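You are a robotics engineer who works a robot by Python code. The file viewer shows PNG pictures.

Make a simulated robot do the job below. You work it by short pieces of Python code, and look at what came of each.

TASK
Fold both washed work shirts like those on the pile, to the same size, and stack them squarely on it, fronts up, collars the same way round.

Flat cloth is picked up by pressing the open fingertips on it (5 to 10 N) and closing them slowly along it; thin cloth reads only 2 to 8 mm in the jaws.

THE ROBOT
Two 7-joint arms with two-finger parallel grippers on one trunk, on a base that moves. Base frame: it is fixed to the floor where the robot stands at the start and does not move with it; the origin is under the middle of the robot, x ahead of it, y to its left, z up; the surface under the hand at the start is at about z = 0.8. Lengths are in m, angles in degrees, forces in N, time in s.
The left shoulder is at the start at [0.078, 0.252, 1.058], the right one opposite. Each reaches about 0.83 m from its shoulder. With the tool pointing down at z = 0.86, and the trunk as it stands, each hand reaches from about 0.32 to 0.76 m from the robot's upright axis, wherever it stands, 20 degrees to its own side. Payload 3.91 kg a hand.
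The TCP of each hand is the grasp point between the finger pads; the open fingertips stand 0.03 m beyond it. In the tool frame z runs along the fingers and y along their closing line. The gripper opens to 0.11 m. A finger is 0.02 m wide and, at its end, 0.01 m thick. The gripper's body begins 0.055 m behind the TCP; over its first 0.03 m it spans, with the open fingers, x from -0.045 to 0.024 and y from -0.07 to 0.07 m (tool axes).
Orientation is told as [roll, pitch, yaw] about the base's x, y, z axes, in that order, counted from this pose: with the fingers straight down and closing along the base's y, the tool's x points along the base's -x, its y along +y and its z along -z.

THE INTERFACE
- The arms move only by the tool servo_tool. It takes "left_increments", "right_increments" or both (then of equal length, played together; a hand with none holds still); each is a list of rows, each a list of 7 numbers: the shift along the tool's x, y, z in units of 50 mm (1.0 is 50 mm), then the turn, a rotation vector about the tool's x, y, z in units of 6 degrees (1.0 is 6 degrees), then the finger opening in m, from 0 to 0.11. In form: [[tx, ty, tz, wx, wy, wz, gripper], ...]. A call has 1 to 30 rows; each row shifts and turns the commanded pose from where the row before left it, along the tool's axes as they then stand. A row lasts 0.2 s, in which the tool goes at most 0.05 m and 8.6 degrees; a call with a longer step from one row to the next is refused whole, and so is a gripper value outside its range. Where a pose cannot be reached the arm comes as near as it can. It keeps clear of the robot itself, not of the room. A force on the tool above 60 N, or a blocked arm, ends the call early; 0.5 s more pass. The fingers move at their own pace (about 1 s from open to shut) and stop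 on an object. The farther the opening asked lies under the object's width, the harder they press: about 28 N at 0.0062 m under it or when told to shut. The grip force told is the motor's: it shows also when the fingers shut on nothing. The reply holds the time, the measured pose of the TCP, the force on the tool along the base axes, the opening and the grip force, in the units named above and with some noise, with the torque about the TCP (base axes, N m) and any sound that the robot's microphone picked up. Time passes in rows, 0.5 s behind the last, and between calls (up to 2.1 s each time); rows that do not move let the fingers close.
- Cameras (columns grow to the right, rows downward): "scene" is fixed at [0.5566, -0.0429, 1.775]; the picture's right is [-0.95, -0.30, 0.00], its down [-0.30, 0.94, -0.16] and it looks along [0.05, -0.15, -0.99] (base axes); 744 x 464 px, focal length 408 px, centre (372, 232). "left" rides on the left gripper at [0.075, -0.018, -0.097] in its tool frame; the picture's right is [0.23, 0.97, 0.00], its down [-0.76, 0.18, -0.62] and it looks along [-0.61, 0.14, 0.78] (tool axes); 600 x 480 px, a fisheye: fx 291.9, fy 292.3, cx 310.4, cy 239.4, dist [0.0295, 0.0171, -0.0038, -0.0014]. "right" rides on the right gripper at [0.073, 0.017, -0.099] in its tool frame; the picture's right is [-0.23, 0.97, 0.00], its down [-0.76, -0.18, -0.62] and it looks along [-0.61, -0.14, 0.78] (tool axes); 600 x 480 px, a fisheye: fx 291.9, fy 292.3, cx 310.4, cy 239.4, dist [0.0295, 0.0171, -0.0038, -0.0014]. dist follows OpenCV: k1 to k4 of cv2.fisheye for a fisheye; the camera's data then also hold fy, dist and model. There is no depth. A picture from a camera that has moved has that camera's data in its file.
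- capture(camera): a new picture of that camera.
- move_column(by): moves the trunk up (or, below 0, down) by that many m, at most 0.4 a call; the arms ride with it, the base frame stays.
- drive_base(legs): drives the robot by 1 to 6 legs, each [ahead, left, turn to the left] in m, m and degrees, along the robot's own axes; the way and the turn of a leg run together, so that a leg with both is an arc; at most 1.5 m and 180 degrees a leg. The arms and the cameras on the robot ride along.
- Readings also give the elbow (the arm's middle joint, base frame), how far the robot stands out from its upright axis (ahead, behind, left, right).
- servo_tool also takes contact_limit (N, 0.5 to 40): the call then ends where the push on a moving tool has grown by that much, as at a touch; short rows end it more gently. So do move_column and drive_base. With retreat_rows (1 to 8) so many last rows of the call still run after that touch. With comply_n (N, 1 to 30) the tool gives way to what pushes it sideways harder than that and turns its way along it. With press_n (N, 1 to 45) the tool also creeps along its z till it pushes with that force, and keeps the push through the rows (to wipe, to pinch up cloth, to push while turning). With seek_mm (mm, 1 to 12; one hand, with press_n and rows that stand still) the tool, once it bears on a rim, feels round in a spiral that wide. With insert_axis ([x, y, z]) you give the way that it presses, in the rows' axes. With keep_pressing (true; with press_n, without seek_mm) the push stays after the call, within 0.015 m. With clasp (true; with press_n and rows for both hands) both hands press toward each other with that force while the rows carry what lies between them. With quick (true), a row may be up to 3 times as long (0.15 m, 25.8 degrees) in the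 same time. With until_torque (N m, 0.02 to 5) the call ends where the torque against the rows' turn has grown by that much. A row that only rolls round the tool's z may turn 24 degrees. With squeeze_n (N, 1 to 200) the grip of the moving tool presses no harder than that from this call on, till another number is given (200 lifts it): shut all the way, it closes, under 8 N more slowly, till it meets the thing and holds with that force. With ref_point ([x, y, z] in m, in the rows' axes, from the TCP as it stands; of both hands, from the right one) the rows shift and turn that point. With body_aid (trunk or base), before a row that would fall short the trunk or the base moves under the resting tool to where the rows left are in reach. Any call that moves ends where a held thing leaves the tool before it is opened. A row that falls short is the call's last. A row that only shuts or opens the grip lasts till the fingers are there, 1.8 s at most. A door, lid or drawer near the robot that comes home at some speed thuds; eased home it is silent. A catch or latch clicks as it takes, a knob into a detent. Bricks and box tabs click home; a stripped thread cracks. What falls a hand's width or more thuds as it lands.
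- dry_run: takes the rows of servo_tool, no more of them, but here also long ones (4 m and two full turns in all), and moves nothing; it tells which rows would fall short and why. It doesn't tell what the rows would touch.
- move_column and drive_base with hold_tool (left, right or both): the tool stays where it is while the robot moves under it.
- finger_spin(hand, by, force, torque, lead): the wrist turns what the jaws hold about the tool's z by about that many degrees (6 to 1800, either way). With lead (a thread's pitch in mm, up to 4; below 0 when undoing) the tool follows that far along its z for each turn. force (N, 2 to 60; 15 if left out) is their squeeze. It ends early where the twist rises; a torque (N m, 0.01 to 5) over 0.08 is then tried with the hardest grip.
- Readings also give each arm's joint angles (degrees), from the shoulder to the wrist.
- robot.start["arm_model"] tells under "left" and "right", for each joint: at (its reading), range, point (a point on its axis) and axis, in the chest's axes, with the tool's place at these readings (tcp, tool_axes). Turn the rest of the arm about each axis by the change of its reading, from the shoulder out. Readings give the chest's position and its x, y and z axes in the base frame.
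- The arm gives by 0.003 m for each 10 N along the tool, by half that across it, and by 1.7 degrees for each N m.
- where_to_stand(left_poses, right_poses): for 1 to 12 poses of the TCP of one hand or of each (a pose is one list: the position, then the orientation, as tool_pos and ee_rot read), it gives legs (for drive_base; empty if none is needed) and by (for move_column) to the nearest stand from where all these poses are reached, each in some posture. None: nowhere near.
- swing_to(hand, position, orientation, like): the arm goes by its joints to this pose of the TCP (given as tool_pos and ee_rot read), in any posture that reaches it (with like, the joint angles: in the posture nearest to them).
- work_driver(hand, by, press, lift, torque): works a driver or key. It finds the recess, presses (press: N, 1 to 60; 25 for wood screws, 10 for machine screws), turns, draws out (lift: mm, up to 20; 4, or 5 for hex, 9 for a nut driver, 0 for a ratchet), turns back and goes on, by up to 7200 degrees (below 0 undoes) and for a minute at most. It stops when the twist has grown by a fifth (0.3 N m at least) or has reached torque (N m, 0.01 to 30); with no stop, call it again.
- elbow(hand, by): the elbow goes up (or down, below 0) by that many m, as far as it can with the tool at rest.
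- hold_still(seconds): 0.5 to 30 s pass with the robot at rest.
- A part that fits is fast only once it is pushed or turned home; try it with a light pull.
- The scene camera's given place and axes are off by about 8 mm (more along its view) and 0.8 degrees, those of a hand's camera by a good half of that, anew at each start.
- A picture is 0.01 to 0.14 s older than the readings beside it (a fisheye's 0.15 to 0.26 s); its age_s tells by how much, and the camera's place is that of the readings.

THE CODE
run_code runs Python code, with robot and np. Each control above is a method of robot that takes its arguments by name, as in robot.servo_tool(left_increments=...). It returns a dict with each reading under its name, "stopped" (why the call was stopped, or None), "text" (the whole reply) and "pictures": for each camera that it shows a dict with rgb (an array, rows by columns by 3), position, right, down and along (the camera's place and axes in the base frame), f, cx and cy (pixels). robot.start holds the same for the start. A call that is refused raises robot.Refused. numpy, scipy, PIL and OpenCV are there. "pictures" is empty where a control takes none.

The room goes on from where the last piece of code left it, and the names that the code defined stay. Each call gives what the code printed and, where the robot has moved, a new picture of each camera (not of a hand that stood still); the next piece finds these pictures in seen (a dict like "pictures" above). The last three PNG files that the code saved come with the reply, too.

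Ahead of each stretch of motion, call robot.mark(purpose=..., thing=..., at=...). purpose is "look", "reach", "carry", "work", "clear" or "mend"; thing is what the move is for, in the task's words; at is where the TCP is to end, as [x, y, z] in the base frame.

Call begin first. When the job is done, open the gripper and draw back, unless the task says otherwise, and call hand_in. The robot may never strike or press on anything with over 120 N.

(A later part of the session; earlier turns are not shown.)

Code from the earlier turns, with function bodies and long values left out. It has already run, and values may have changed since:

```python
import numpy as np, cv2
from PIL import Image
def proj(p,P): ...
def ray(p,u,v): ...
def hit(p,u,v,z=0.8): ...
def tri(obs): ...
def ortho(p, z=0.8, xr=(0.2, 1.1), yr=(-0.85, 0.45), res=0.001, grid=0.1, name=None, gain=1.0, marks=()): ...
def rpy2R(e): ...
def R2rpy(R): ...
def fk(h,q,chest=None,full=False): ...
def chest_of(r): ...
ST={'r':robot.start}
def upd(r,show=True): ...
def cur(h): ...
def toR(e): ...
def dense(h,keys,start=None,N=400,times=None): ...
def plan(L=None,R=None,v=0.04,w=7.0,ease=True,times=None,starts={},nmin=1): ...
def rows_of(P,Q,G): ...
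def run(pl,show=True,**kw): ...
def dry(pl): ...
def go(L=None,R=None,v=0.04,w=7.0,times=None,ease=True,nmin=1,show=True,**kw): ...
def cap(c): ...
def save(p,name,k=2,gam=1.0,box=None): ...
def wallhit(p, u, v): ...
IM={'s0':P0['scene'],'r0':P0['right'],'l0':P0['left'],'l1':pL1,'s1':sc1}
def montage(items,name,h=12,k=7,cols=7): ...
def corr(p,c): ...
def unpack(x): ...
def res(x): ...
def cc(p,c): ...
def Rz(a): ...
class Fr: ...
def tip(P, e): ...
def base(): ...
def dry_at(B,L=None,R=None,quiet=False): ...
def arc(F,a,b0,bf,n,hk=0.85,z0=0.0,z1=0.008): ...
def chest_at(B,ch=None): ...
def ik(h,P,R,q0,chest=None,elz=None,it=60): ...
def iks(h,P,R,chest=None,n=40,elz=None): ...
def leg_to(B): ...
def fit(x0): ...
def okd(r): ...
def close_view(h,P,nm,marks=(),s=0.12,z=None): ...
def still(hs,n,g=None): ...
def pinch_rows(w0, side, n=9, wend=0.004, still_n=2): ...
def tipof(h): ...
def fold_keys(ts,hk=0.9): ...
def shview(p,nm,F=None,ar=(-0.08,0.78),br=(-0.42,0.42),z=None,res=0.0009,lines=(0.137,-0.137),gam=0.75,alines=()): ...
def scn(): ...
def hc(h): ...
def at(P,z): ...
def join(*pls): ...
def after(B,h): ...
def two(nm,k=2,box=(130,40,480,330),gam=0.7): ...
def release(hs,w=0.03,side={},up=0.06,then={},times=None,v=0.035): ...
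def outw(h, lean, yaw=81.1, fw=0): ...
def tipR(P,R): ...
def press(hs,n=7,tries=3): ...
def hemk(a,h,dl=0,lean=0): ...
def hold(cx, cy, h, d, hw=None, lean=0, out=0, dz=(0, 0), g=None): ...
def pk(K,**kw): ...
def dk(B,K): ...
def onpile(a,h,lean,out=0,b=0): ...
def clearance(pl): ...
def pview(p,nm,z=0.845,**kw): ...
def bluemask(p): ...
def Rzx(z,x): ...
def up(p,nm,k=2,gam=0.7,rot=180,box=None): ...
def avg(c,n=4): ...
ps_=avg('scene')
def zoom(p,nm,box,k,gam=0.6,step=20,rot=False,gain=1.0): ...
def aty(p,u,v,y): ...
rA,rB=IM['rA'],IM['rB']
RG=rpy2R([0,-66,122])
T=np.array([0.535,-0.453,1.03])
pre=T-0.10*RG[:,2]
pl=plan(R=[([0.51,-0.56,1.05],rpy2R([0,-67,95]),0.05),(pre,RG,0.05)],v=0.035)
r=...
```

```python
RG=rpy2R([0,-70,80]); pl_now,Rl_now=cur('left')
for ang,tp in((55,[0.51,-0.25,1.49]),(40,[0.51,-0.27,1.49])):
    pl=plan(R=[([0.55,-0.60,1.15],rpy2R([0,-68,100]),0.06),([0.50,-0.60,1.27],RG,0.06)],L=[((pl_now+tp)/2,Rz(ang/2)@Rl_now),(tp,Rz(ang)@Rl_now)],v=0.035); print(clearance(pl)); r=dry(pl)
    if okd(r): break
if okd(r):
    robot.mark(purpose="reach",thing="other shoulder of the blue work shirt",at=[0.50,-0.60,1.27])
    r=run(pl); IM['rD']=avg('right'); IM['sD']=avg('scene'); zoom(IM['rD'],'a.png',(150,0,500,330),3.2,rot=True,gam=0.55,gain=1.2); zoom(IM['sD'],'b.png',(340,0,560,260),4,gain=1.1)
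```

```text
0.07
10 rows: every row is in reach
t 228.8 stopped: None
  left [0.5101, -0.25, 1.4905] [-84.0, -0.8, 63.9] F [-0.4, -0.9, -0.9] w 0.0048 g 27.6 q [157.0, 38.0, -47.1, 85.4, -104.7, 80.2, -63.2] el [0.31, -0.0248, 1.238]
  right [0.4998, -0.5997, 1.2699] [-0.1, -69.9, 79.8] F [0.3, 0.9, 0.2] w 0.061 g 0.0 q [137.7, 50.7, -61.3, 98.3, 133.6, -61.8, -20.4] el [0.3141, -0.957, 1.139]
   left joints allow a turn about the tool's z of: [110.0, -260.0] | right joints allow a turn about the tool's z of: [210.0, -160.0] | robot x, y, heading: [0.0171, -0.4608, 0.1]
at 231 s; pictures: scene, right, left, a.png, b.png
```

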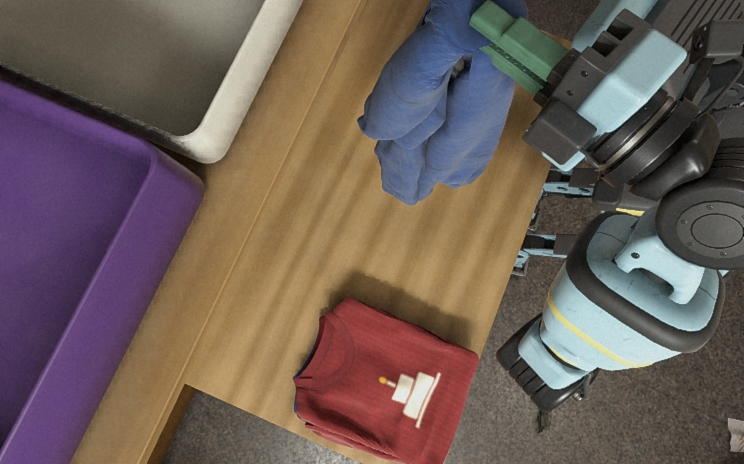

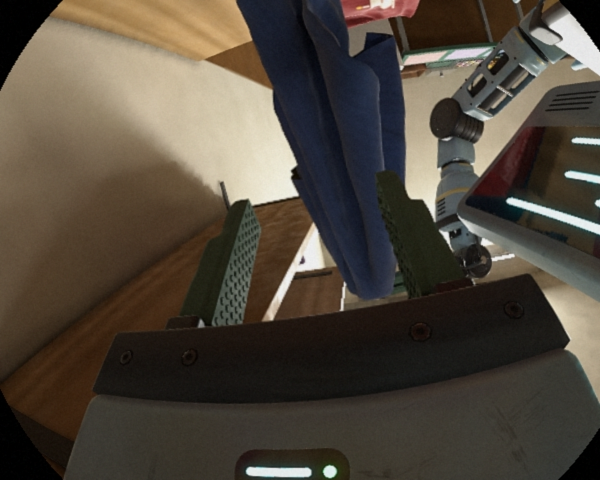

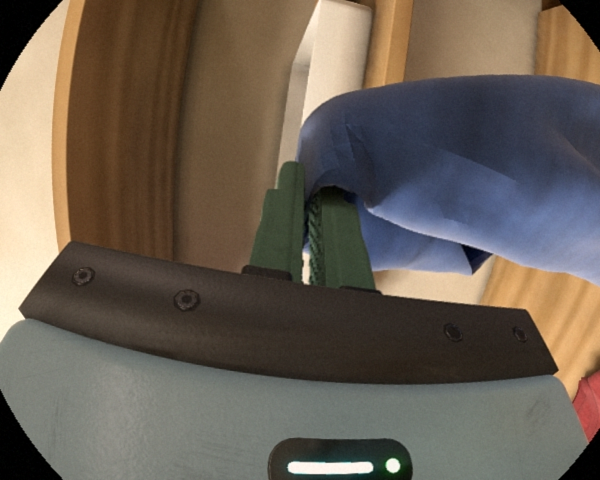

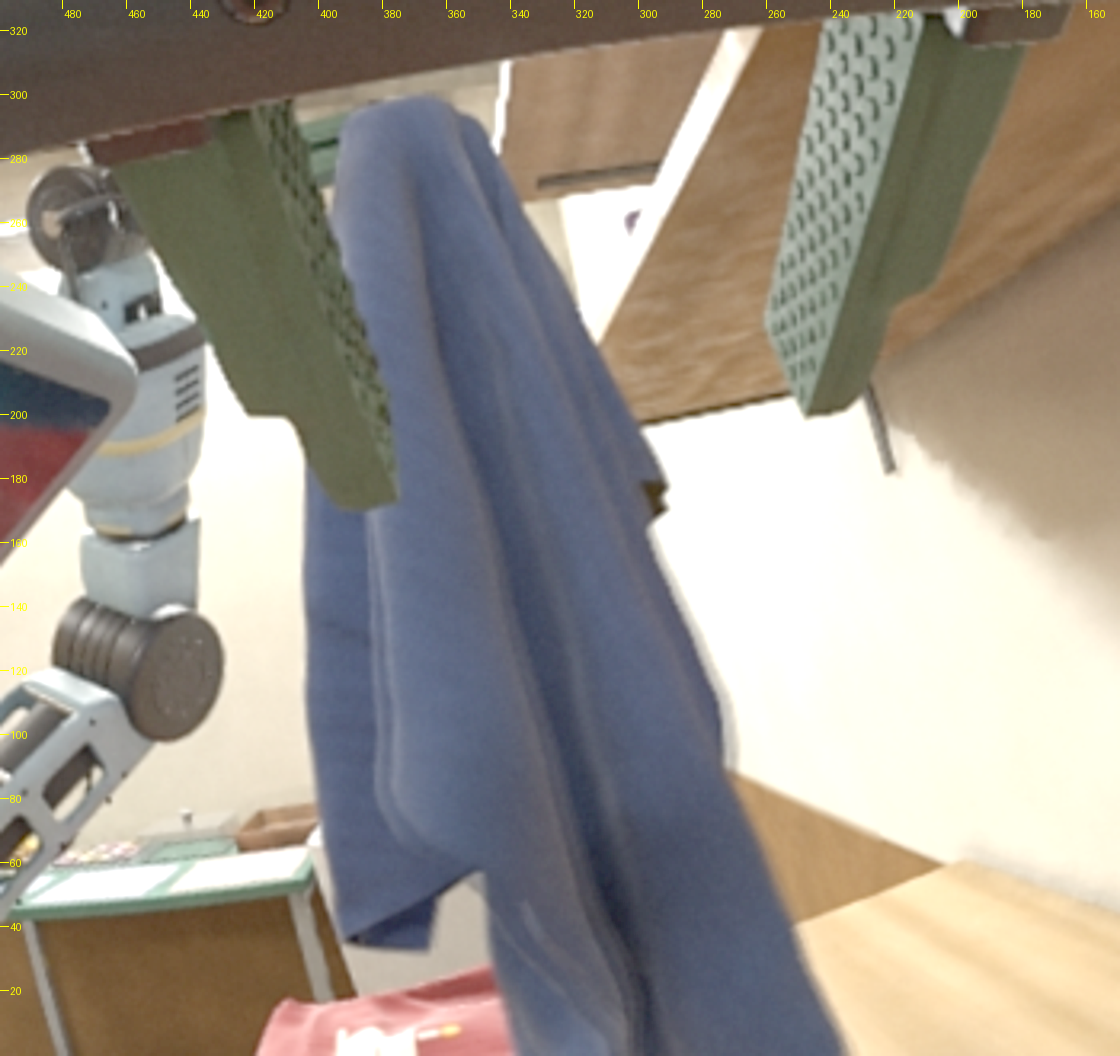

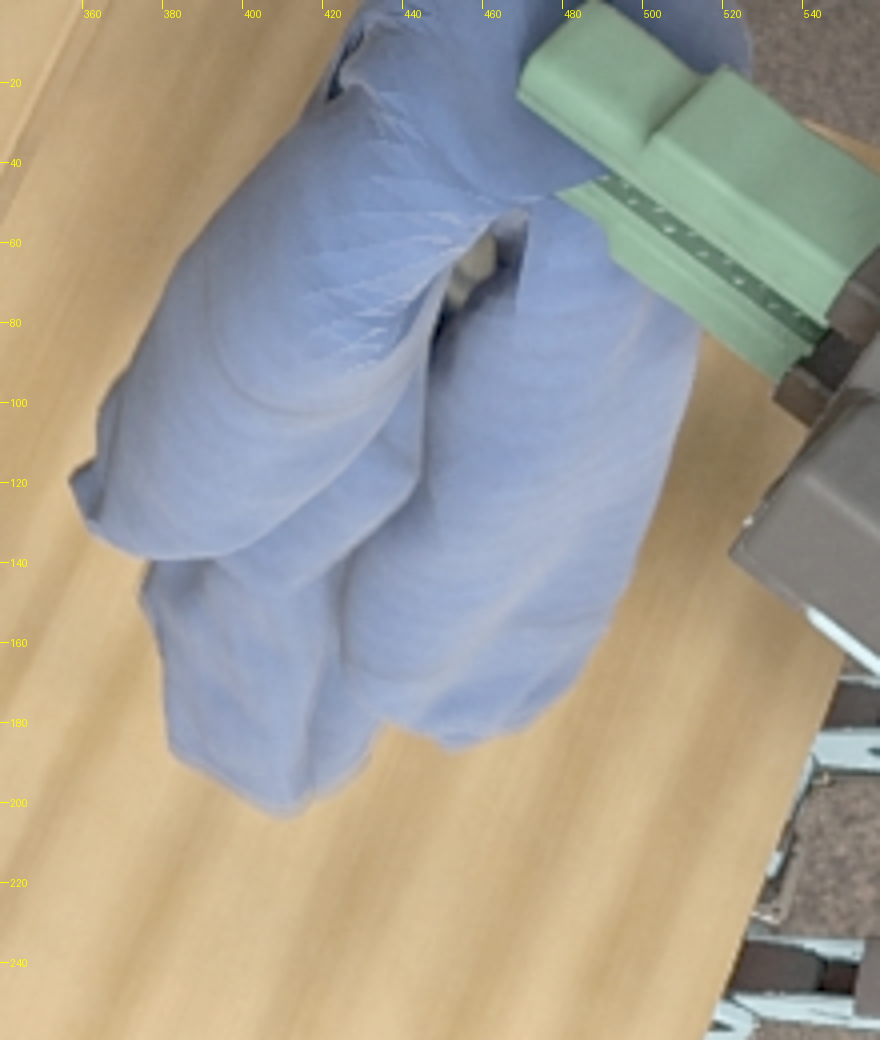

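```python
import inspect
IM['sE']=avg('scene'); IM['rE']=avg('right'); IM['lE']=avg('left')
for k in ['sE','rE','lE']:
    I=Image.fromarray(IM[k]['rgb']); I=I.resize((I.width*2,I.height*2),Image.LANCZOS).point(lambda v:int(255*(v/255)**0.7)); I.save(k+'.png')
print(ST['r']['text'])
```

```text
clock: 228.8
left_tool_pos: [0.5101, -0.25, 1.4905]
left_ee_rot: [-84.0, -0.8, 63.9]
left_ft_force: [-0.4, -0.9, -0.9]
left_wrist_torque: [0.14, 0.07, 0.12]
left_gripper_width: 0.0048
left_gripper_force: 27.6
left_joint angles: [157.0, 38.0, -47.1, 85.4, -104.7, 80.2, -63.2]
left_elbow: [0.31, -0.0248, 1.238]
right_tool_pos: [0.4998, -0.5997, 1.2699]
right_ee_rot: [-0.1, -69.9, 79.8]
right_ft_force: [0.3, 0.9, 0.2]
right_wrist_torque: [-0.05, 0.01, 0.01]
right_gripper_width: 0.061
right_gripper_force: 0.0
right_joint angles: [137.7, 50.7, -61.3, 98.3, 133.6, -61.8, -20.4]
right_elbow: [0.3141, -0.957, 1.139]
left joints allow a turn about the tool's z of: [110.0, -260.0]
right joints allow a turn about the tool's z of: [210.0, -160.0]
trunk travel left (down, up): [-0.325, 0.189]
robot x, y, heading: [0.0171, -0.4608, 0.1]
stands out: [0.53, 0.31, 0.52, 0.57]
chest position: [0.0788, -0.4646, 1.074]
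chest axes: [[0.8462, -0.0001, -0.5328], [0.0002, 1.0, 0.0001], [0.5328, -0.0001, 0.8462]]
at 231 s; pictures: sE.png, rE.png, lE.png
```

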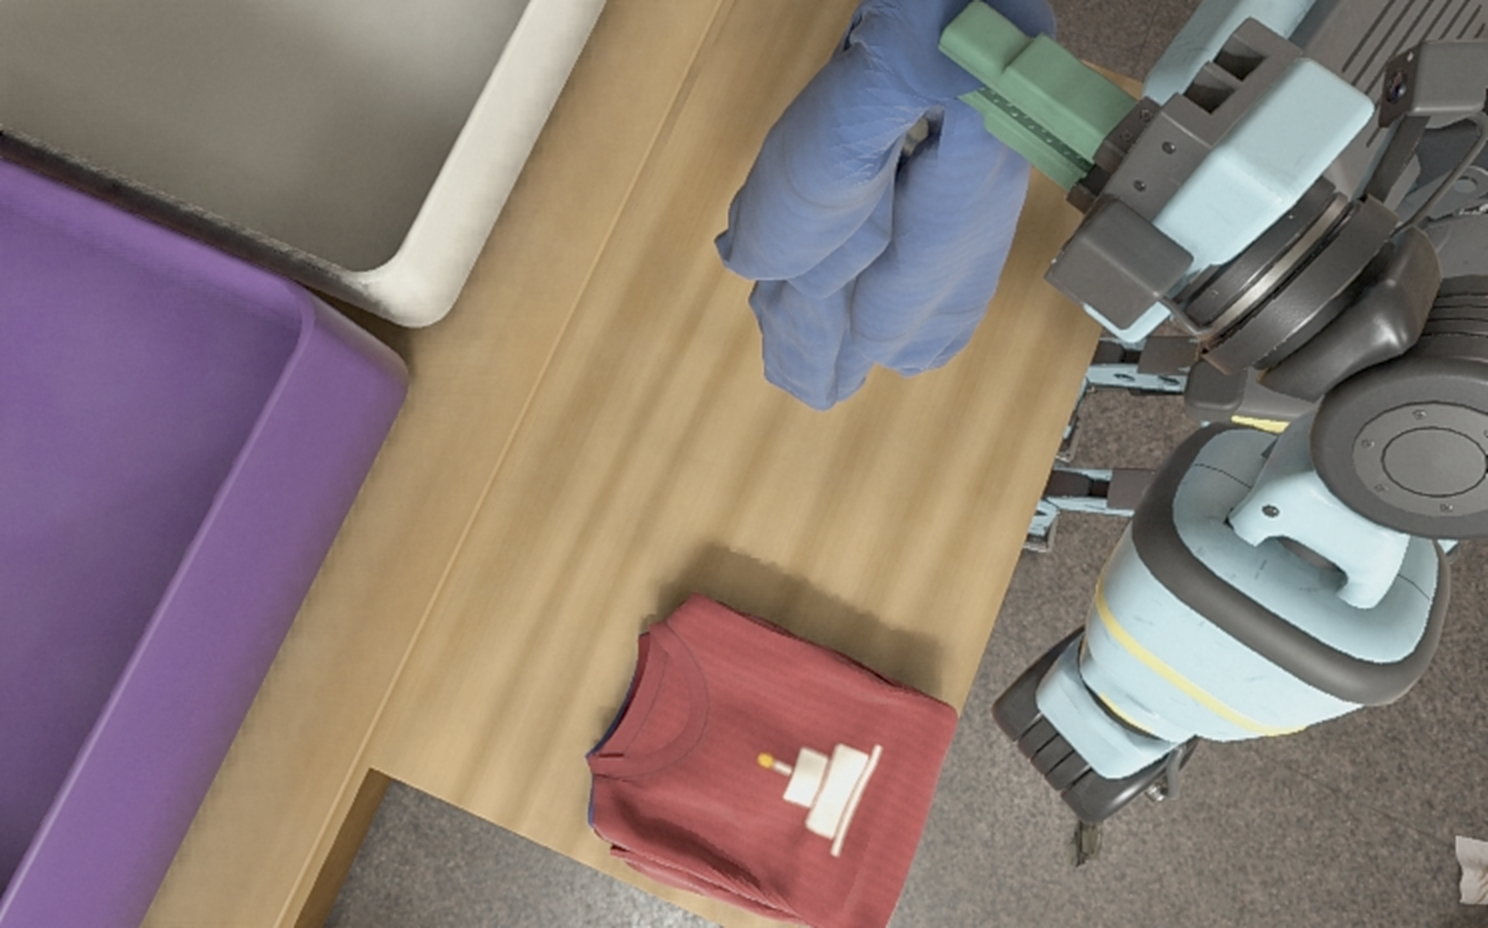

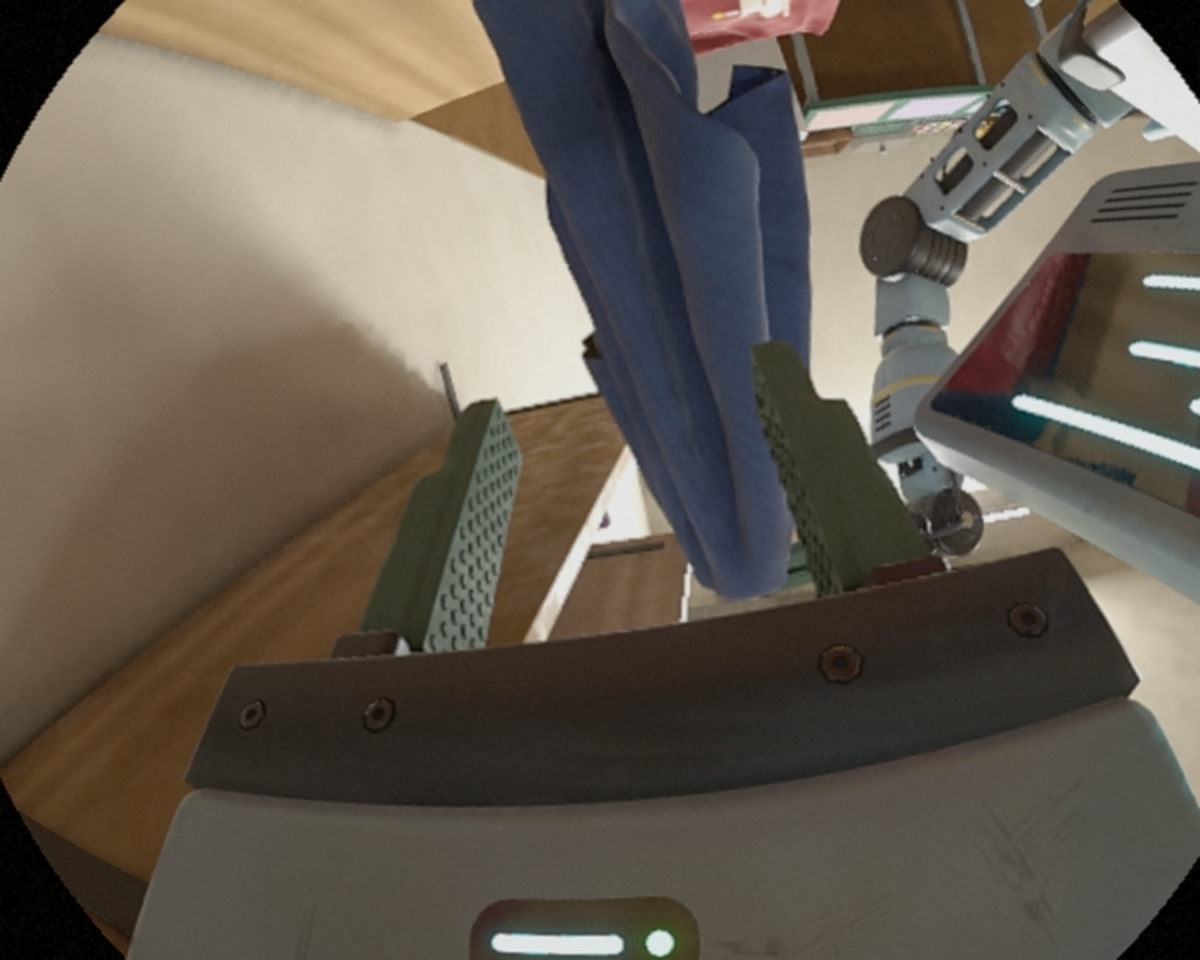

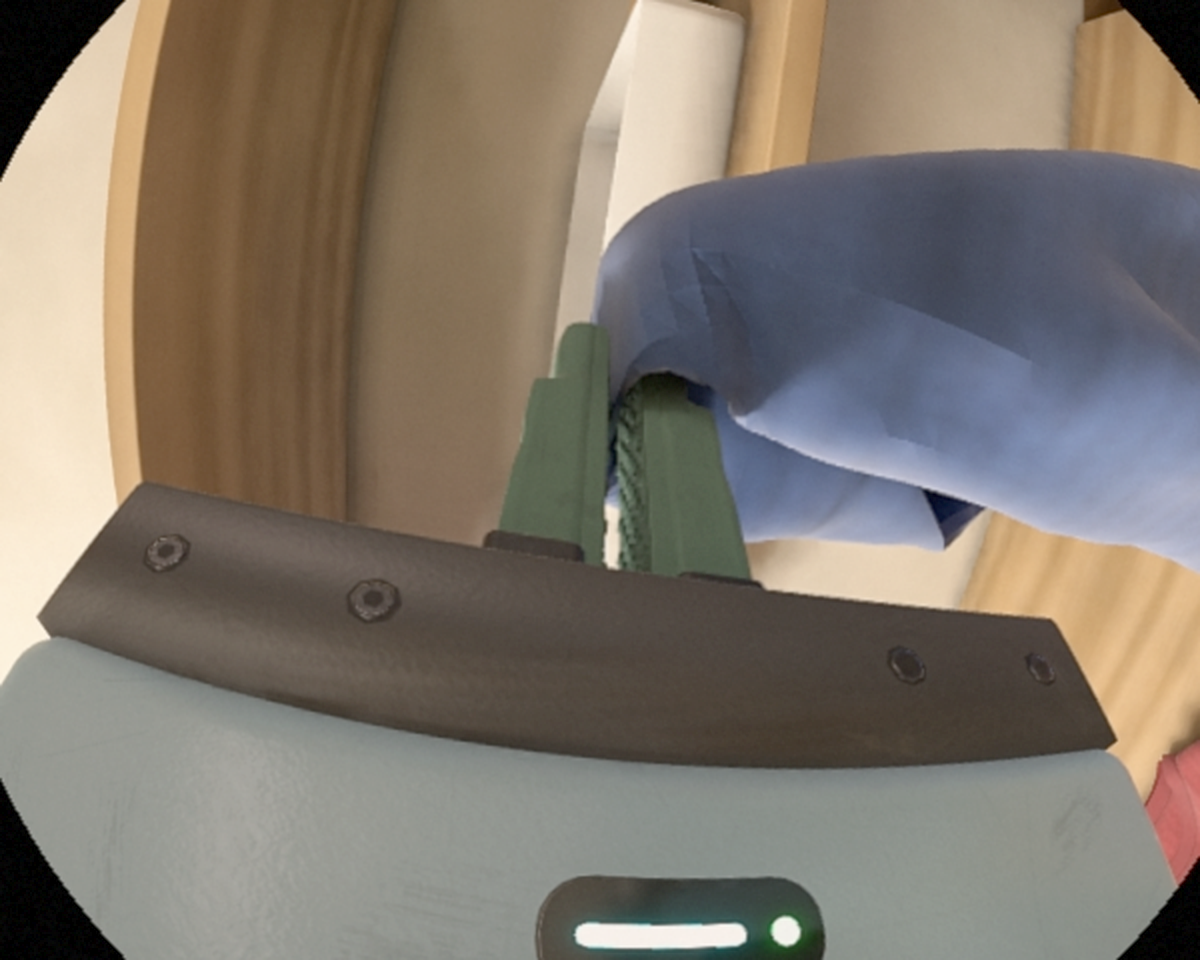

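```python
IM['sE']=avg('scene',8); IM['rE']=avg('right',8)
zoom(IM['rE'],'a.png',(220,0,440,310),4,gam=0.55,rot=True,gain=1.35)
zoom(IM['sE'],'b.png',(340,0,540,215),5,gam=0.9,gain=1.1)
```

```text
at 231 s; pictures: a.png, b.png
```

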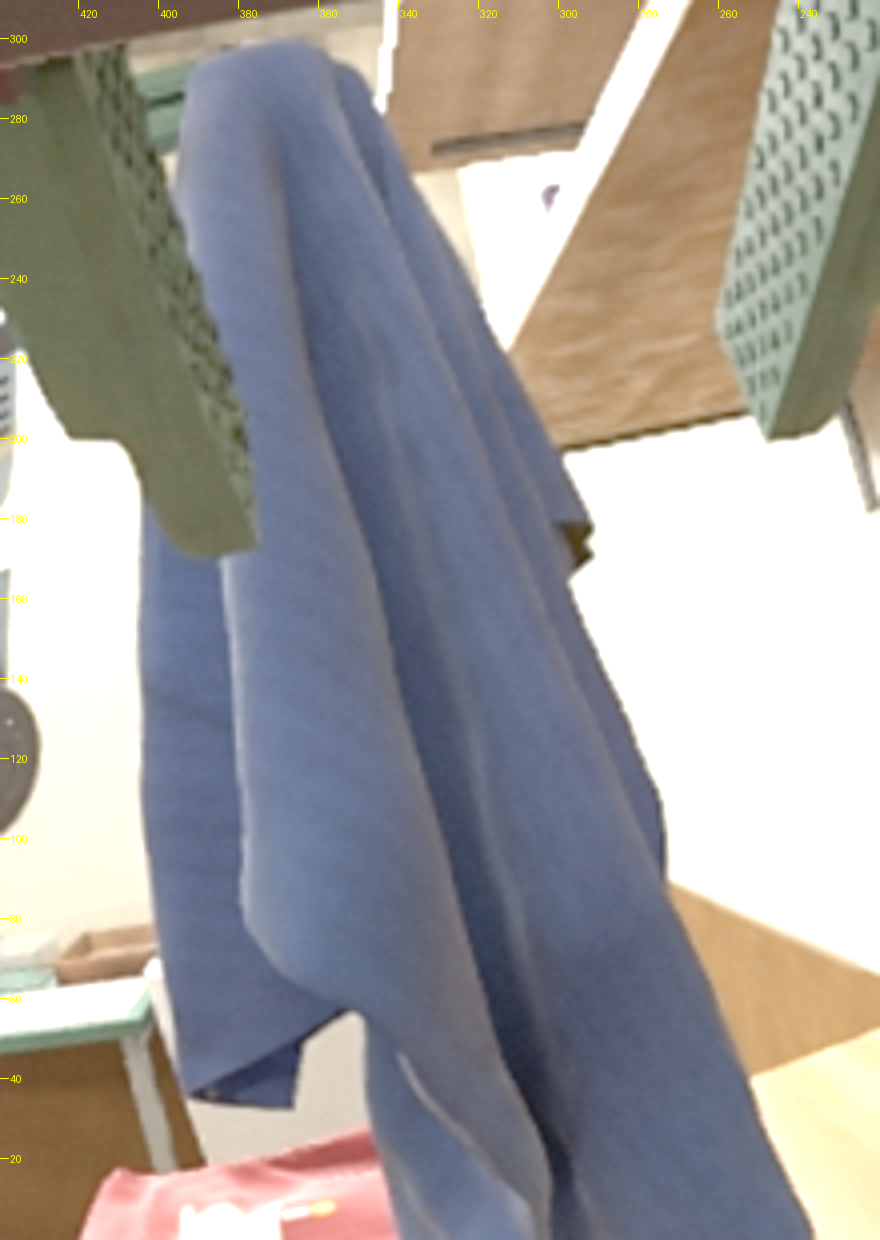

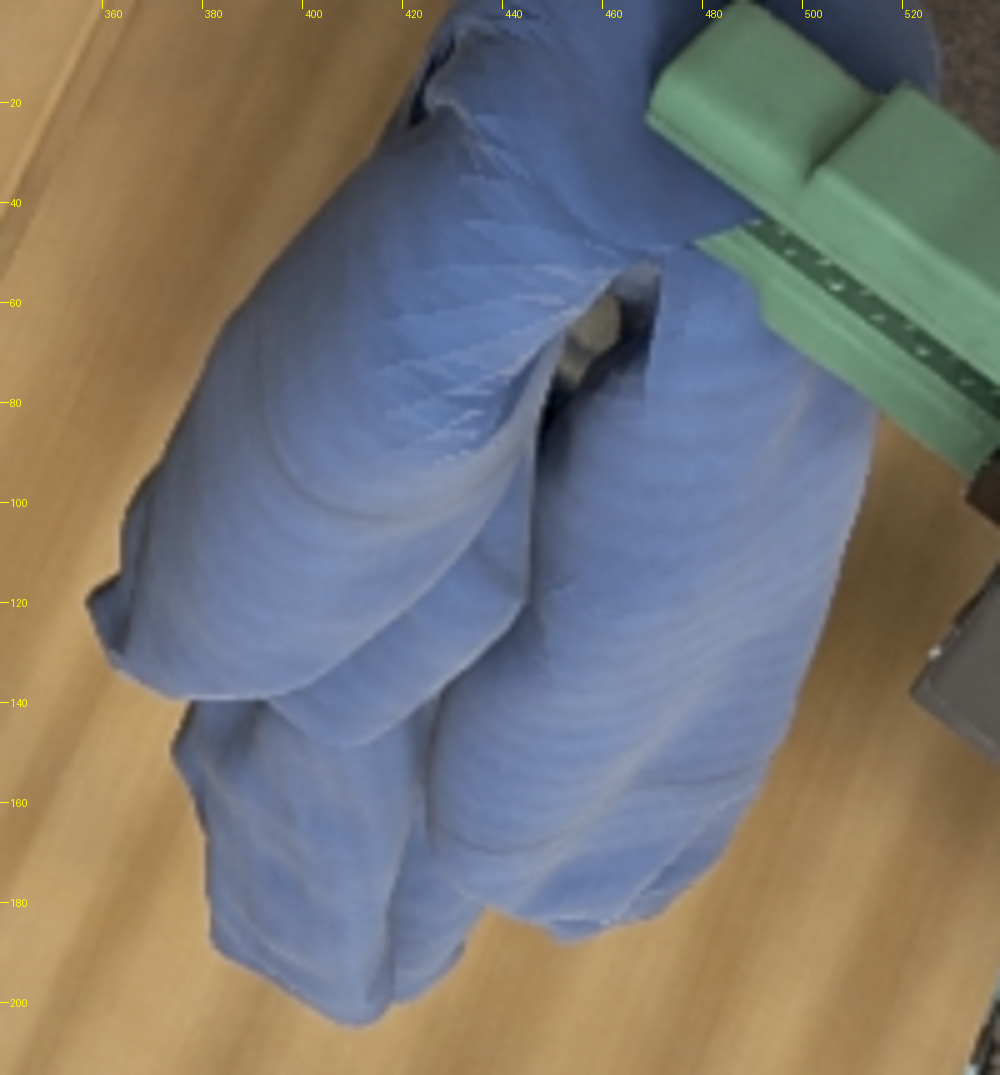

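```python
S=IM['sE'];Rr=IM['rE'];Lc=IM['lE']
G=tipof('left'); print('grip',G)
def epi(pa,u,v,pb,zs):
    return [(z,np.round(hit(pa,u,v,z),3).tolist(),np.round(proj(pb,hit(pa,u,v,z))).tolist()) for z in zs]
for uv in [(358,121),(375,139),(410,148),(452,187),(470,183),(495,150),(435,170),(410,204),(383,188),(425,20),(400,100)]:
    print(uv); 
    for e in epi(S,*uv,Rr,[1.4,1.35,1.3,1.25,1.2,1.15,1.1,1.05,1.0,0.95,0.9]): print('   ',e)
```

```text
grip [ 0.5369125  -0.26308656  1.48722483]
(358, 121)
    (1.4, [0.607, -0.195, 1.4], [326.0, 236.0])
    (1.35, [0.615, -0.216, 1.35], [314.0, 215.0])
    (1.3, [0.623, -0.237, 1.3], [301.0, 191.0])
    (1.25, [0.631, -0.258, 1.25], [287.0, 165.0])
    (1.2, [0.639, -0.279, 1.2], [271.0, 137.0])
    (1.15, [0.647, -0.3, 1.15], [253.0, 107.0])
    (1.1, [0.655, -0.321, 1.1], [235.0, 76.0])
    (1.05, [0.663, -0.342, 1.05], [217.0, 44.0])
    (1.0, [0.671, -0.363, 1.0], [198.0, 12.0])
    (0.95, [0.679, -0.384, 0.95], [180.0, -18.0])
    (0.9, [0.687, -0.405, 0.9], [163.0, -47.0])
(375, 139)
    (1.4, [0.585, -0.182, 1.4], [338.0, 233.0])
    (1.35, [0.59, -0.202, 1.35], [329.0, 211.0])
    (1.3, [0.595, -0.221, 1.3], [318.0, 187.0])
    (1.25, [0.6, -0.24, 1.25], [307.0, 160.0])
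    (1.2, [0.606, -0.26, 1.2], [294.0, 132.0])
    (1.15, [0.611, -0.279, 1.15], [280.0, 102.0])
    (1.1, [0.616, -0.298, 1.1], [265.0, 70.0])
    (1.05, [0.621, -0.318, 1.05], [250.0, 38.0])
    (1.0, [0.626, -0.337, 1.0], [234.0, 6.0])
    (0.95, [0.631, -0.356, 0.95], [219.0, -26.0])
    (0.9, [0.637, -0.375, 0.9], [204.0, -56.0])
(410, 148)
    (1.4, [0.549, -0.184, 1.4], [356.0, 231.0])
    (1.35, [0.55, -0.204, 1.35], [350.0, 208.0])
    (1.3, [0.55, -0.223, 1.3], [343.0, 183.0])
    (1.25, [0.551, -0.243, 1.25], [335.0, 155.0])
    (1.2, [0.551, -0.262, 1.2], [326.0, 124.0])
    (1.15, [0.552, -0.282, 1.15], [316.0, 92.0])
    (1.1, [0.553, -0.301, 1.1], [305.0, 57.0])
    (1.05, [0.553, -0.321, 1.05], [293.0, 21.0])
    (1.0, [0.554, -0.34, 1.0], [281.0, -14.0])
    (0.95, [0.554, -0.36, 0.95], [268.0, -49.0])
    (0.9, [0.555, -0.38, 0.9], [255.0, -83.0])
(452, 187)
    (1.4, [0.499, -0.159, 1.4], [382.0, 224.0])
    (1.35, [0.493, -0.175, 1.35], [381.0, 200.0])
    (1.3, [0.487, -0.191, 1.3], [380.0, 175.0])
    (1.25, [0.481, -0.208, 1.25], [379.0, 147.0])
    (1.2, [0.475, -0.224, 1.2], [376.0, 116.0])
    (1.15, [0.469, -0.24, 1.15], [373.0, 84.0])
    (1.1, [0.463, -0.256, 1.1], [370.0, 50.0])
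    (1.05, [0.457, -0.273, 1.05], [365.0, 16.0])
    (1.0, [0.451, -0.289, 1.0], [360.0, -19.0])
    (0.95, [0.445, -0.305, 0.95], [355.0, -52.0])
    (0.9, [0.439, -0.321, 0.9], [349.0, -85.0])
(470, 183)
    (1.4, [0.484, -0.168, 1.4], [390.0, 224.0])
    (1.35, [0.476, -0.186, 1.35], [391.0, 200.0])
    (1.3, [0.468, -0.203, 1.3], [391.0, 174.0])
    (1.25, [0.459, -0.22, 1.25], [391.0, 145.0])
    (1.2, [0.451, -0.238, 1.2], [391.0, 113.0])
    (1.15, [0.443, -0.255, 1.15], [390.0, 79.0])
    (1.1, [0.435, -0.273, 1.1], [388.0, 44.0])
    (1.05, [0.427, -0.29, 1.05], [385.0, 7.0])
    (1.0, [0.419, -0.308, 1.0], [382.0, -30.0])
    (0.95, [0.411, -0.325, 0.95], [378.0, -65.0])
    (0.9, [0.403, -0.343, 0.9], [373.0, -100.0])
(495, 150)
    (1.4, [0.469, -0.208, 1.4], [398.0, 230.0])
    (1.35, [0.459, -0.231, 1.35], [401.0, 205.0])
    (1.3, [0.449, -0.253, 1.3], [403.0, 177.0])
    (1.25, [0.439, -0.276, 1.25], [405.0, 144.0])
    (1.2, [0.429, -0.299, 1.2], [407.0, 108.0])
    (1.15, [0.419, -0.321, 1.15], [408.0, 67.0])
    (1.1, [0.409, -0.344, 1.1], [408.0, 24.0])
    (1.05, [0.399, -0.367, 1.05], [407.0, -22.0])
    (1.0, [0.39, -0.389, 1.0], [404.0, -68.0])
    (0.95, [0.38, -0.412, 0.95], [400.0, -112.0])
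    (0.9, [0.37, -0.435, 0.9], [395.0, -153.0])
(435, 170)
    (1.4, [0.52, -0.17, 1.4], [372.0, 227.0])
    (1.35, [0.516, -0.188, 1.35], [369.0, 204.0])
    (1.3, [0.513, -0.206, 1.3], [365.0, 178.0])
    (1.25, [0.51, -0.223, 1.25], [361.0, 150.0])
    (1.2, [0.506, -0.241, 1.2], [356.0, 119.0])
    (1.15, [0.503, -0.259, 1.15], [351.0, 86.0])
    (1.1, [0.5, -0.277, 1.1], [344.0, 52.0])
    (1.05, [0.496, -0.294, 1.05], [337.0, 17.0])
    (1.0, [0.493, -0.312, 1.0], [329.0, -19.0])
    (0.95, [0.489, -0.33, 0.95], [321.0, -54.0])
    (0.9, [0.486, -0.347, 0.9], [312.0, -87.0])
(410, 204)
    (1.4, [0.533, -0.13, 1.4], [366.0, 222.0])
    (1.35, [0.531, -0.143, 1.35], [363.0, 199.0])
    (1.3, [0.53, -0.155, 1.3], [359.0, 176.0])
    (1.25, [0.528, -0.168, 1.25], [354.0, 150.0])
    (1.2, [0.527, -0.18, 1.2], [349.0, 123.0])
    (1.15, [0.525, -0.193, 1.15], [343.0, 95.0])
    (1.1, [0.523, -0.205, 1.1], [337.0, 66.0])
    (1.05, [0.522, -0.218, 1.05], [330.0, 37.0])
    (1.0, [0.52, -0.23, 1.0], [323.0, 8.0])
    (0.95, [0.519, -0.243, 0.95], [316.0, -20.0])
    (0.9, [0.517, -0.255, 0.9], [308.0, -47.0])
(383, 188)
    (1.4, [0.562, -0.138, 1.4], [352.0, 224.0])
    (1.35, [0.565, -0.151, 1.35], [346.0, 203.0])
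    (1.3, [0.567, -0.164, 1.3], [339.0, 179.0])
    (1.25, [0.569, -0.178, 1.25], [332.0, 154.0])
    (1.2, [0.571, -0.191, 1.2], [323.0, 128.0])
    (1.15, [0.574, -0.205, 1.15], [315.0, 100.0])
    (1.1, [0.576, -0.218, 1.1], [305.0, 72.0])
    (1.05, [0.578, -0.231, 1.05], [296.0, 44.0])
    (1.0, [0.58, -0.245, 1.0], [286.0, 16.0])
    (0.95, [0.583, -0.258, 0.95], [276.0, -12.0])
    (0.9, [0.585, -0.272, 0.9], [266.0, -39.0])
(425, 20)
    (1.4, [0.575, -0.321, 1.4], [329.0, 262.0])
    (1.35, [0.579, -0.359, 1.35], [314.0, 240.0])
    (1.3, [0.583, -0.396, 1.3], [295.0, 211.0])
    (1.25, [0.586, -0.434, 1.25], [270.0, 175.0])
    (1.2, [0.59, -0.471, 1.2], [238.0, 130.0])
    (1.15, [0.594, -0.509, 1.15], [199.0, 74.0])
    (1.1, [0.598, -0.547, 1.1], [155.0, 10.0])
    (1.05, [0.602, -0.584, 1.05], [109.0, -56.0])
    (1.0, [0.606, -0.622, 1.0], [68.0, -114.0])
    (0.95, [0.61, -0.659, 0.95], [-10000.0, -157.0])
    (0.9, [0.613, -0.697, 0.9], [-10000.0, -181.0])
(400, 100)
    (1.4, [0.573, -0.229, 1.4], [340.0, 240.0])
    (1.35, [0.577, -0.255, 1.35], [330.0, 218.0])
    (1.3, [0.581, -0.28, 1.3], [318.0, 192.0])
    (1.25, [0.585, -0.305, 1.25], [305.0, 162.0])
    (1.2, [0.588, -0.331, 1.2], [290.0, 129.0])
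    (1.15, [0.592, -0.356, 1.15], [272.0, 92.0])
    (1.1, [0.596, -0.382, 1.1], [253.0, 53.0])
    (1.05, [0.599, -0.407, 1.05], [233.0, 11.0])
    (1.0, [0.603, -0.433, 1.0], [212.0, -30.0])
    (0.95, [0.607, -0.458, 0.95], [191.0, -70.0])
    (0.9, [0.61, -0.483, 0.9], [172.0, -106.0])
at 231 s; pictures: none, as the robot has not moved
```

```python
pl=plan(None,[((0.49,-0.54,0.98),[0,-60,78],0.05)],v=0.04)
dry(pl)
```

```text
9 rows: every row is in reach
at 231 s; pictures: scene
```

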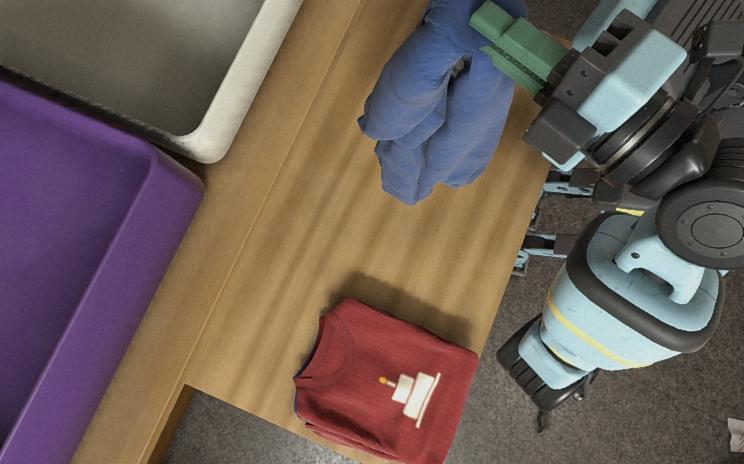

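```python
robot.mark(purpose='reach',thing='blue shirt, lowest hem corner',at=[0.49,-0.54,0.98])
r=run(pl)
IM['rF']=avg('right',6); IM['sF']=avg('scene',4)
zoom(IM['rF'],'a.png',(160,40,480,330),3.5,gam=0.6,rot=True,gain=1.2)
```

```text
t 233.5 stopped: None
  left [0.5102, -0.2498, 1.4905] [-84.0, -0.8, 63.7] F [-0.2, -0.9, -1.0] w 0.0048 g 28.2 q [156.9, 38.1, -47.1, 85.5, -104.6, 80.0, -63.2] el [0.31, -0.0248, 1.238]
  right [0.4897, -0.539, 0.9799] [0.3, -60.0, 77.8] F [0.5, 0.9, 0.1] w 0.0501 g 0.1 q [116.5, 54.7, -81.3, 122.5, 105.0, -36.6, -17.7] el [0.3111, -0.971, 1.047]
   right joints allow a turn about the tool's z of: [230.0, -150.0] | robot x, y, heading: [0.0171, -0.4608, 0.1]
at 234 s; pictures: scene, right, a.png
```

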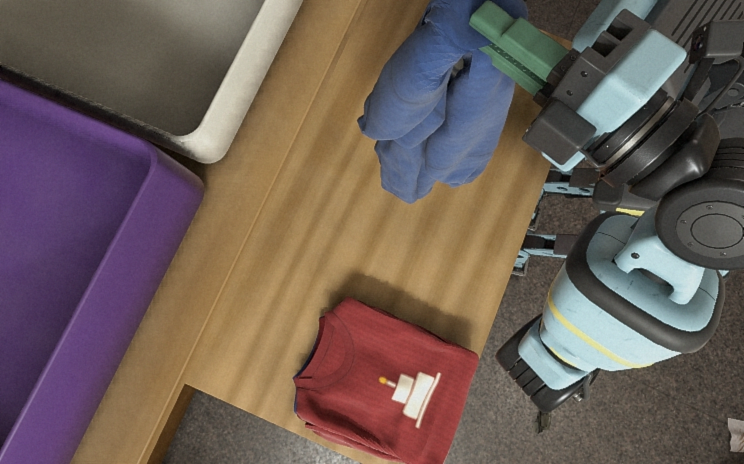

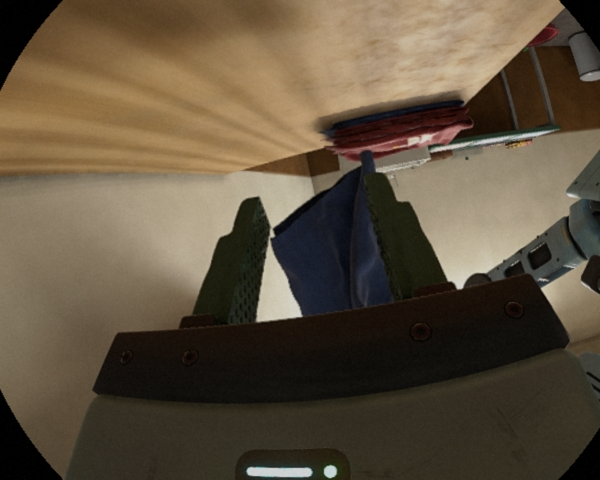

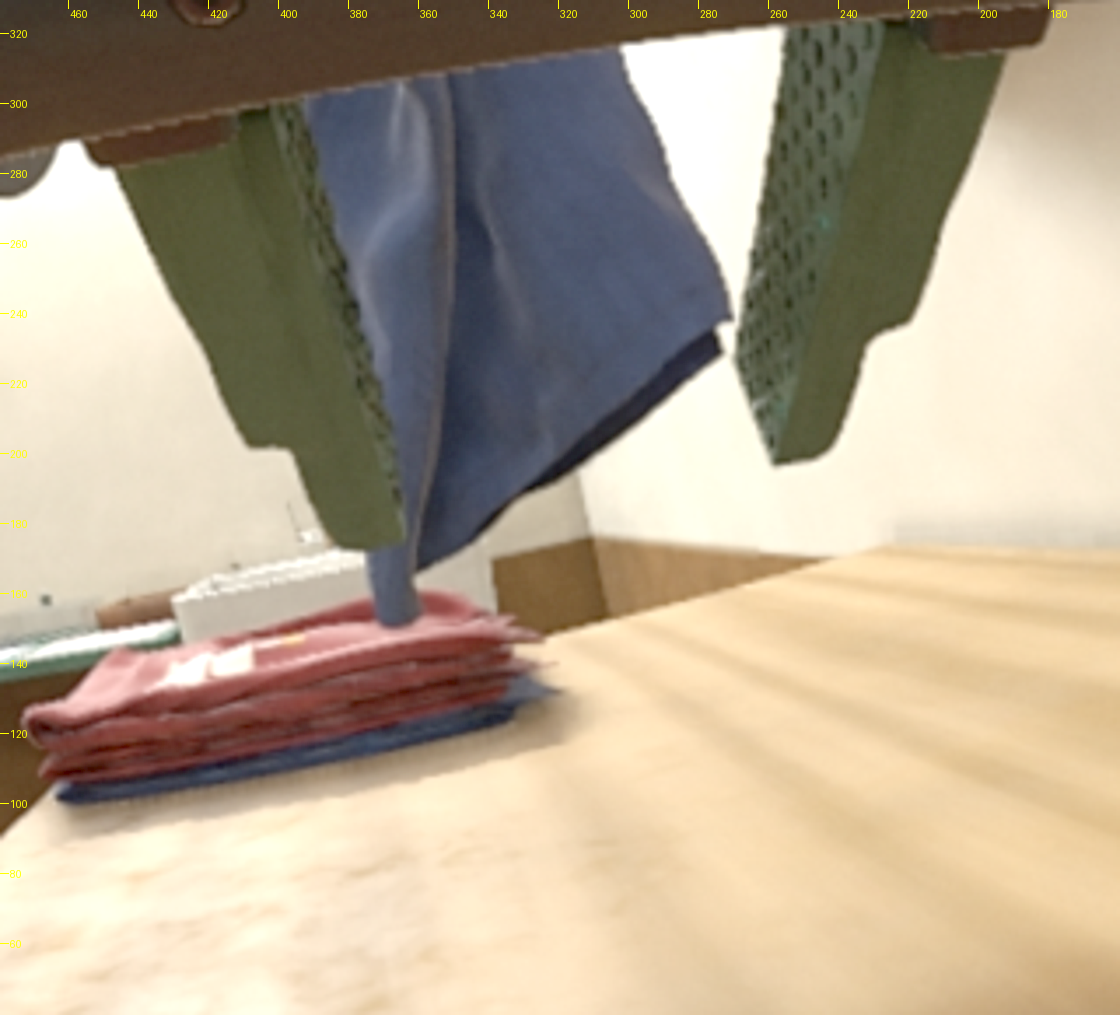

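```python
p=IM['rF']; d=ray(p,366,151); o=np.array(p['position']); print(o,d)
for y in [-0.45,-0.40,-0.36,-0.33,-0.30,-0.26,-0.22]:
    X=o+d*(y-o[1])/d[1]; print(X.round(3),np.linalg.norm(X-G).round(3),proj(IM['sF'],X).round(),proj(IM['rE'],X).round())
for k in ['rA','rB','rC','rD']:
    if k in IM: print(k,np.round(IM[k]['position'],3))
print(list(IM.keys())[-20:])
```

```text
[ 0.44817796 -0.65664493  0.96449635] [ 0.10866139  0.98555332 -0.12991287]
[ 0.471 -0.45   0.937] 0.585 [458. 124.] [ 308. -123.]
[ 0.476 -0.4    0.931] 0.576 [448. 145.] [314. -98.]
[ 0.481 -0.36   0.925] 0.573 [441. 162.] [317. -81.]
[ 0.484 -0.33   0.921] 0.572 [435. 175.] [320. -70.]
[ 0.487 -0.3    0.917] 0.573 [430. 187.] [322. -60.]
[ 0.492 -0.26   0.912] 0.577 [422. 204.] [324. -48.]
[ 0.496 -0.22   0.907] 0.583 [415. 221.] [326. -38.]
rA [ 0.453 -0.843  1.128]
rB [ 0.381 -0.629  1.002]
rC [ 0.634 -0.644  1.042]
rD [ 0.462 -0.714  1.233]
['l2', 'r2', 's2', 'r3', 'l4', 'r4', 'l5', 'r5', 'l6', 'l7', 'rA', 'rB', 'rC', 'rD', 'sD', 'sE', 'rE', 'lE', 'rF', 'sF']
at 234 s; pictures: none, as the robot has not moved
```

```python
robot.mark(purpose='reach',thing='blue shirt, lowest hem corner',at=[0.478,-0.425,0.955])
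r=go(None,[((0.478,-0.425,0.955),[0,-68,82],0.05)],v=0.035)
IM['rG']=avg('right',6)
zoom(IM['rG'],'a.png',(200,60,460,330),4,gam=0.6,rot=True,gain=1.2)
```

```text
t 235.5 stopped: None
  left [0.5094, -0.2505, 1.4912] [-84.0, -0.9, 63.7] F [-0.3, -0.7, -0.9] w 0.0048 g 27.9 q [158.2, 37.2, -47.1, 83.8, -104.5, 80.5, -63.9] el [0.311, -0.0289, 1.236]
  right [0.4777, -0.4245, 0.9558] [-0.6, -68.2, 82.3] F [0.3, 0.9, 0.3] w 0.0501 g 0.0 q [114.4, 37.9, -86.4, 119.2, 85.4, -23.7, -2.0] el [0.3749, -0.898, 1.02]
   right joints allow a turn about the tool's z of: [180.0, -170.0] | robot x, y, heading: [0.0171, -0.4608, 0.1]
at 236 s; pictures: scene, right, a.png
```

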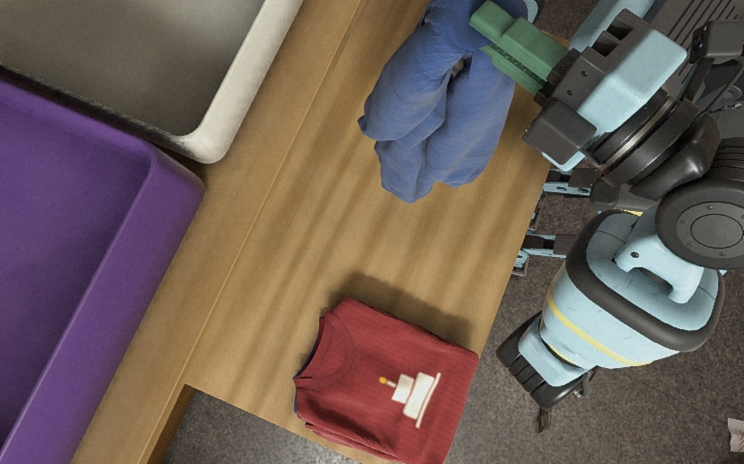

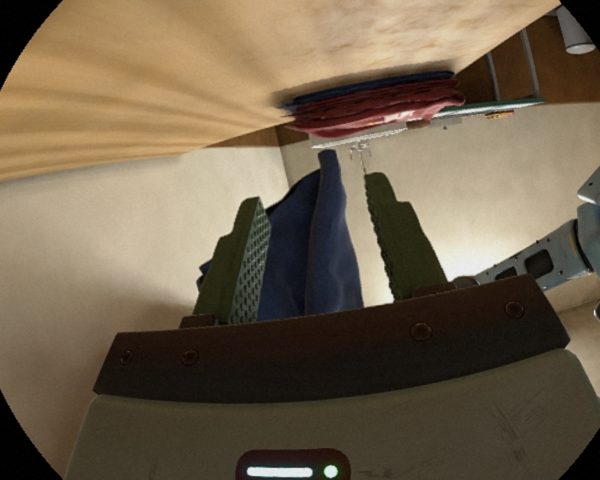

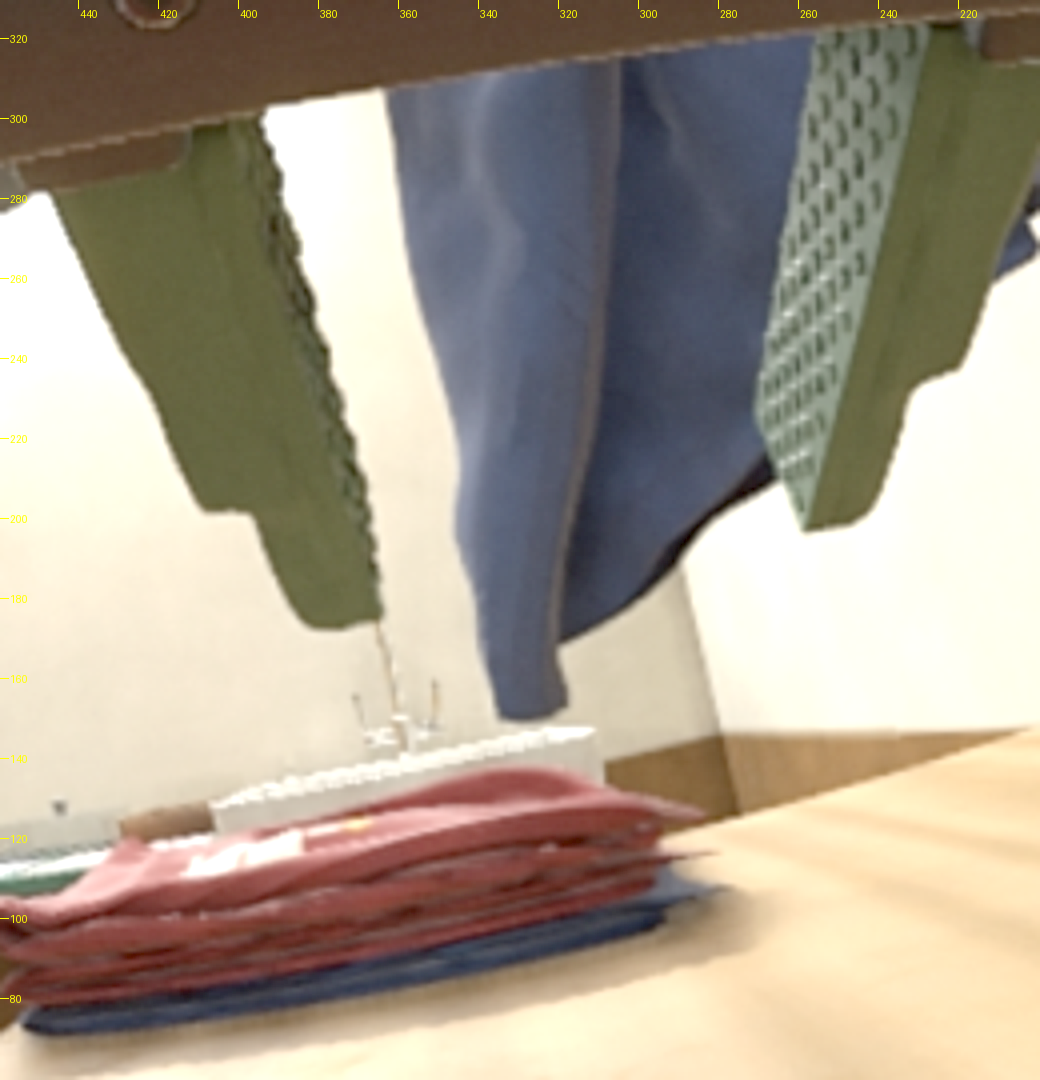

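```python
X,e=tri([(IM['rF'],366,151),(IM['rG'],327,149.5)]); print(X,e,proj(IM['sF'],X))
print(tri([(IM['rF'],360,166),(IM['rG'],320,169)]))
print(tri([(IM['rF'],274,229),(IM['rG'],201,267)]))
print(tri([(IM['rF'],366,151),(IM['rG'],327,149.5),(IM['sF'],431,187)]))
```

```text
[ 0.48730426 -0.29937733  0.91755538] [array([0.2, 0.1]), array([-0.3, -0.1])] [429.62722791 187.53489223]
(array([ 0.50005364, -0.2838471 ,  0.93295463]), [array([0.5, 0.2]), array([-0.7, -0.2])])
(array([ 0.60343923, -0.34984545,  0.98881334]), [array([0.3, 0.2]), array([-0.5, -0.3])])
(array([ 0.48625086, -0.30157525,  0.91774723]), [array([ 0.9, -0.1]), array([ 0.5, -0.1]), array([-0.6, -0.3])])
at 236 s; pictures: none, as the robot has not moved
```

```python
Rg=rpy2R([0,-70,82]); Pg,_=tipR((0.490,-0.278,0.931),Rg); print(Pg)
robot.mark(purpose='reach',thing='blue shirt, lowest hem corner',at=Pg.tolist())
r=go(None,[(Pg-0.05*Rg[:,2]*[1,1,0.2],Rg,0.045),(Pg,Rg,0.04)],v=0.028)
IM['rH']=avg('right',3)
zoom(IM['rH'],'a.png',(200,60,460,330),3,gam=0.6,rot=True,gain=1.2)
```

```text
[ 0.4860766  -0.30591643  0.9412606 ]
t 237.9 stopped: None
  left [0.5099, -0.2503, 1.4907] [-84.0, -0.9, 63.7] F [-0.4, -0.8, -1.0] w 0.0048 g 28.3 q [158.1, 37.3, -47.1, 83.9, -104.5, 80.4, -63.9] el [0.311, -0.0289, 1.236]
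  right [0.4867, -0.3059, 0.9416] [0.7, -69.8, 81.5] F [0.3, 1.1, 0.4] w 0.0412 g 0.1 q [110.1, 17.3, -84.9, 105.1, 68.8, -24.9, 11.0] el [0.4162, -0.787, 0.9901]
   right joints allow a turn about the tool's z of: [200.0, -360.0] | robot x, y, heading: [0.0171, -0.4608, 0.1]
at 238 s; pictures: scene, right, a.png
```

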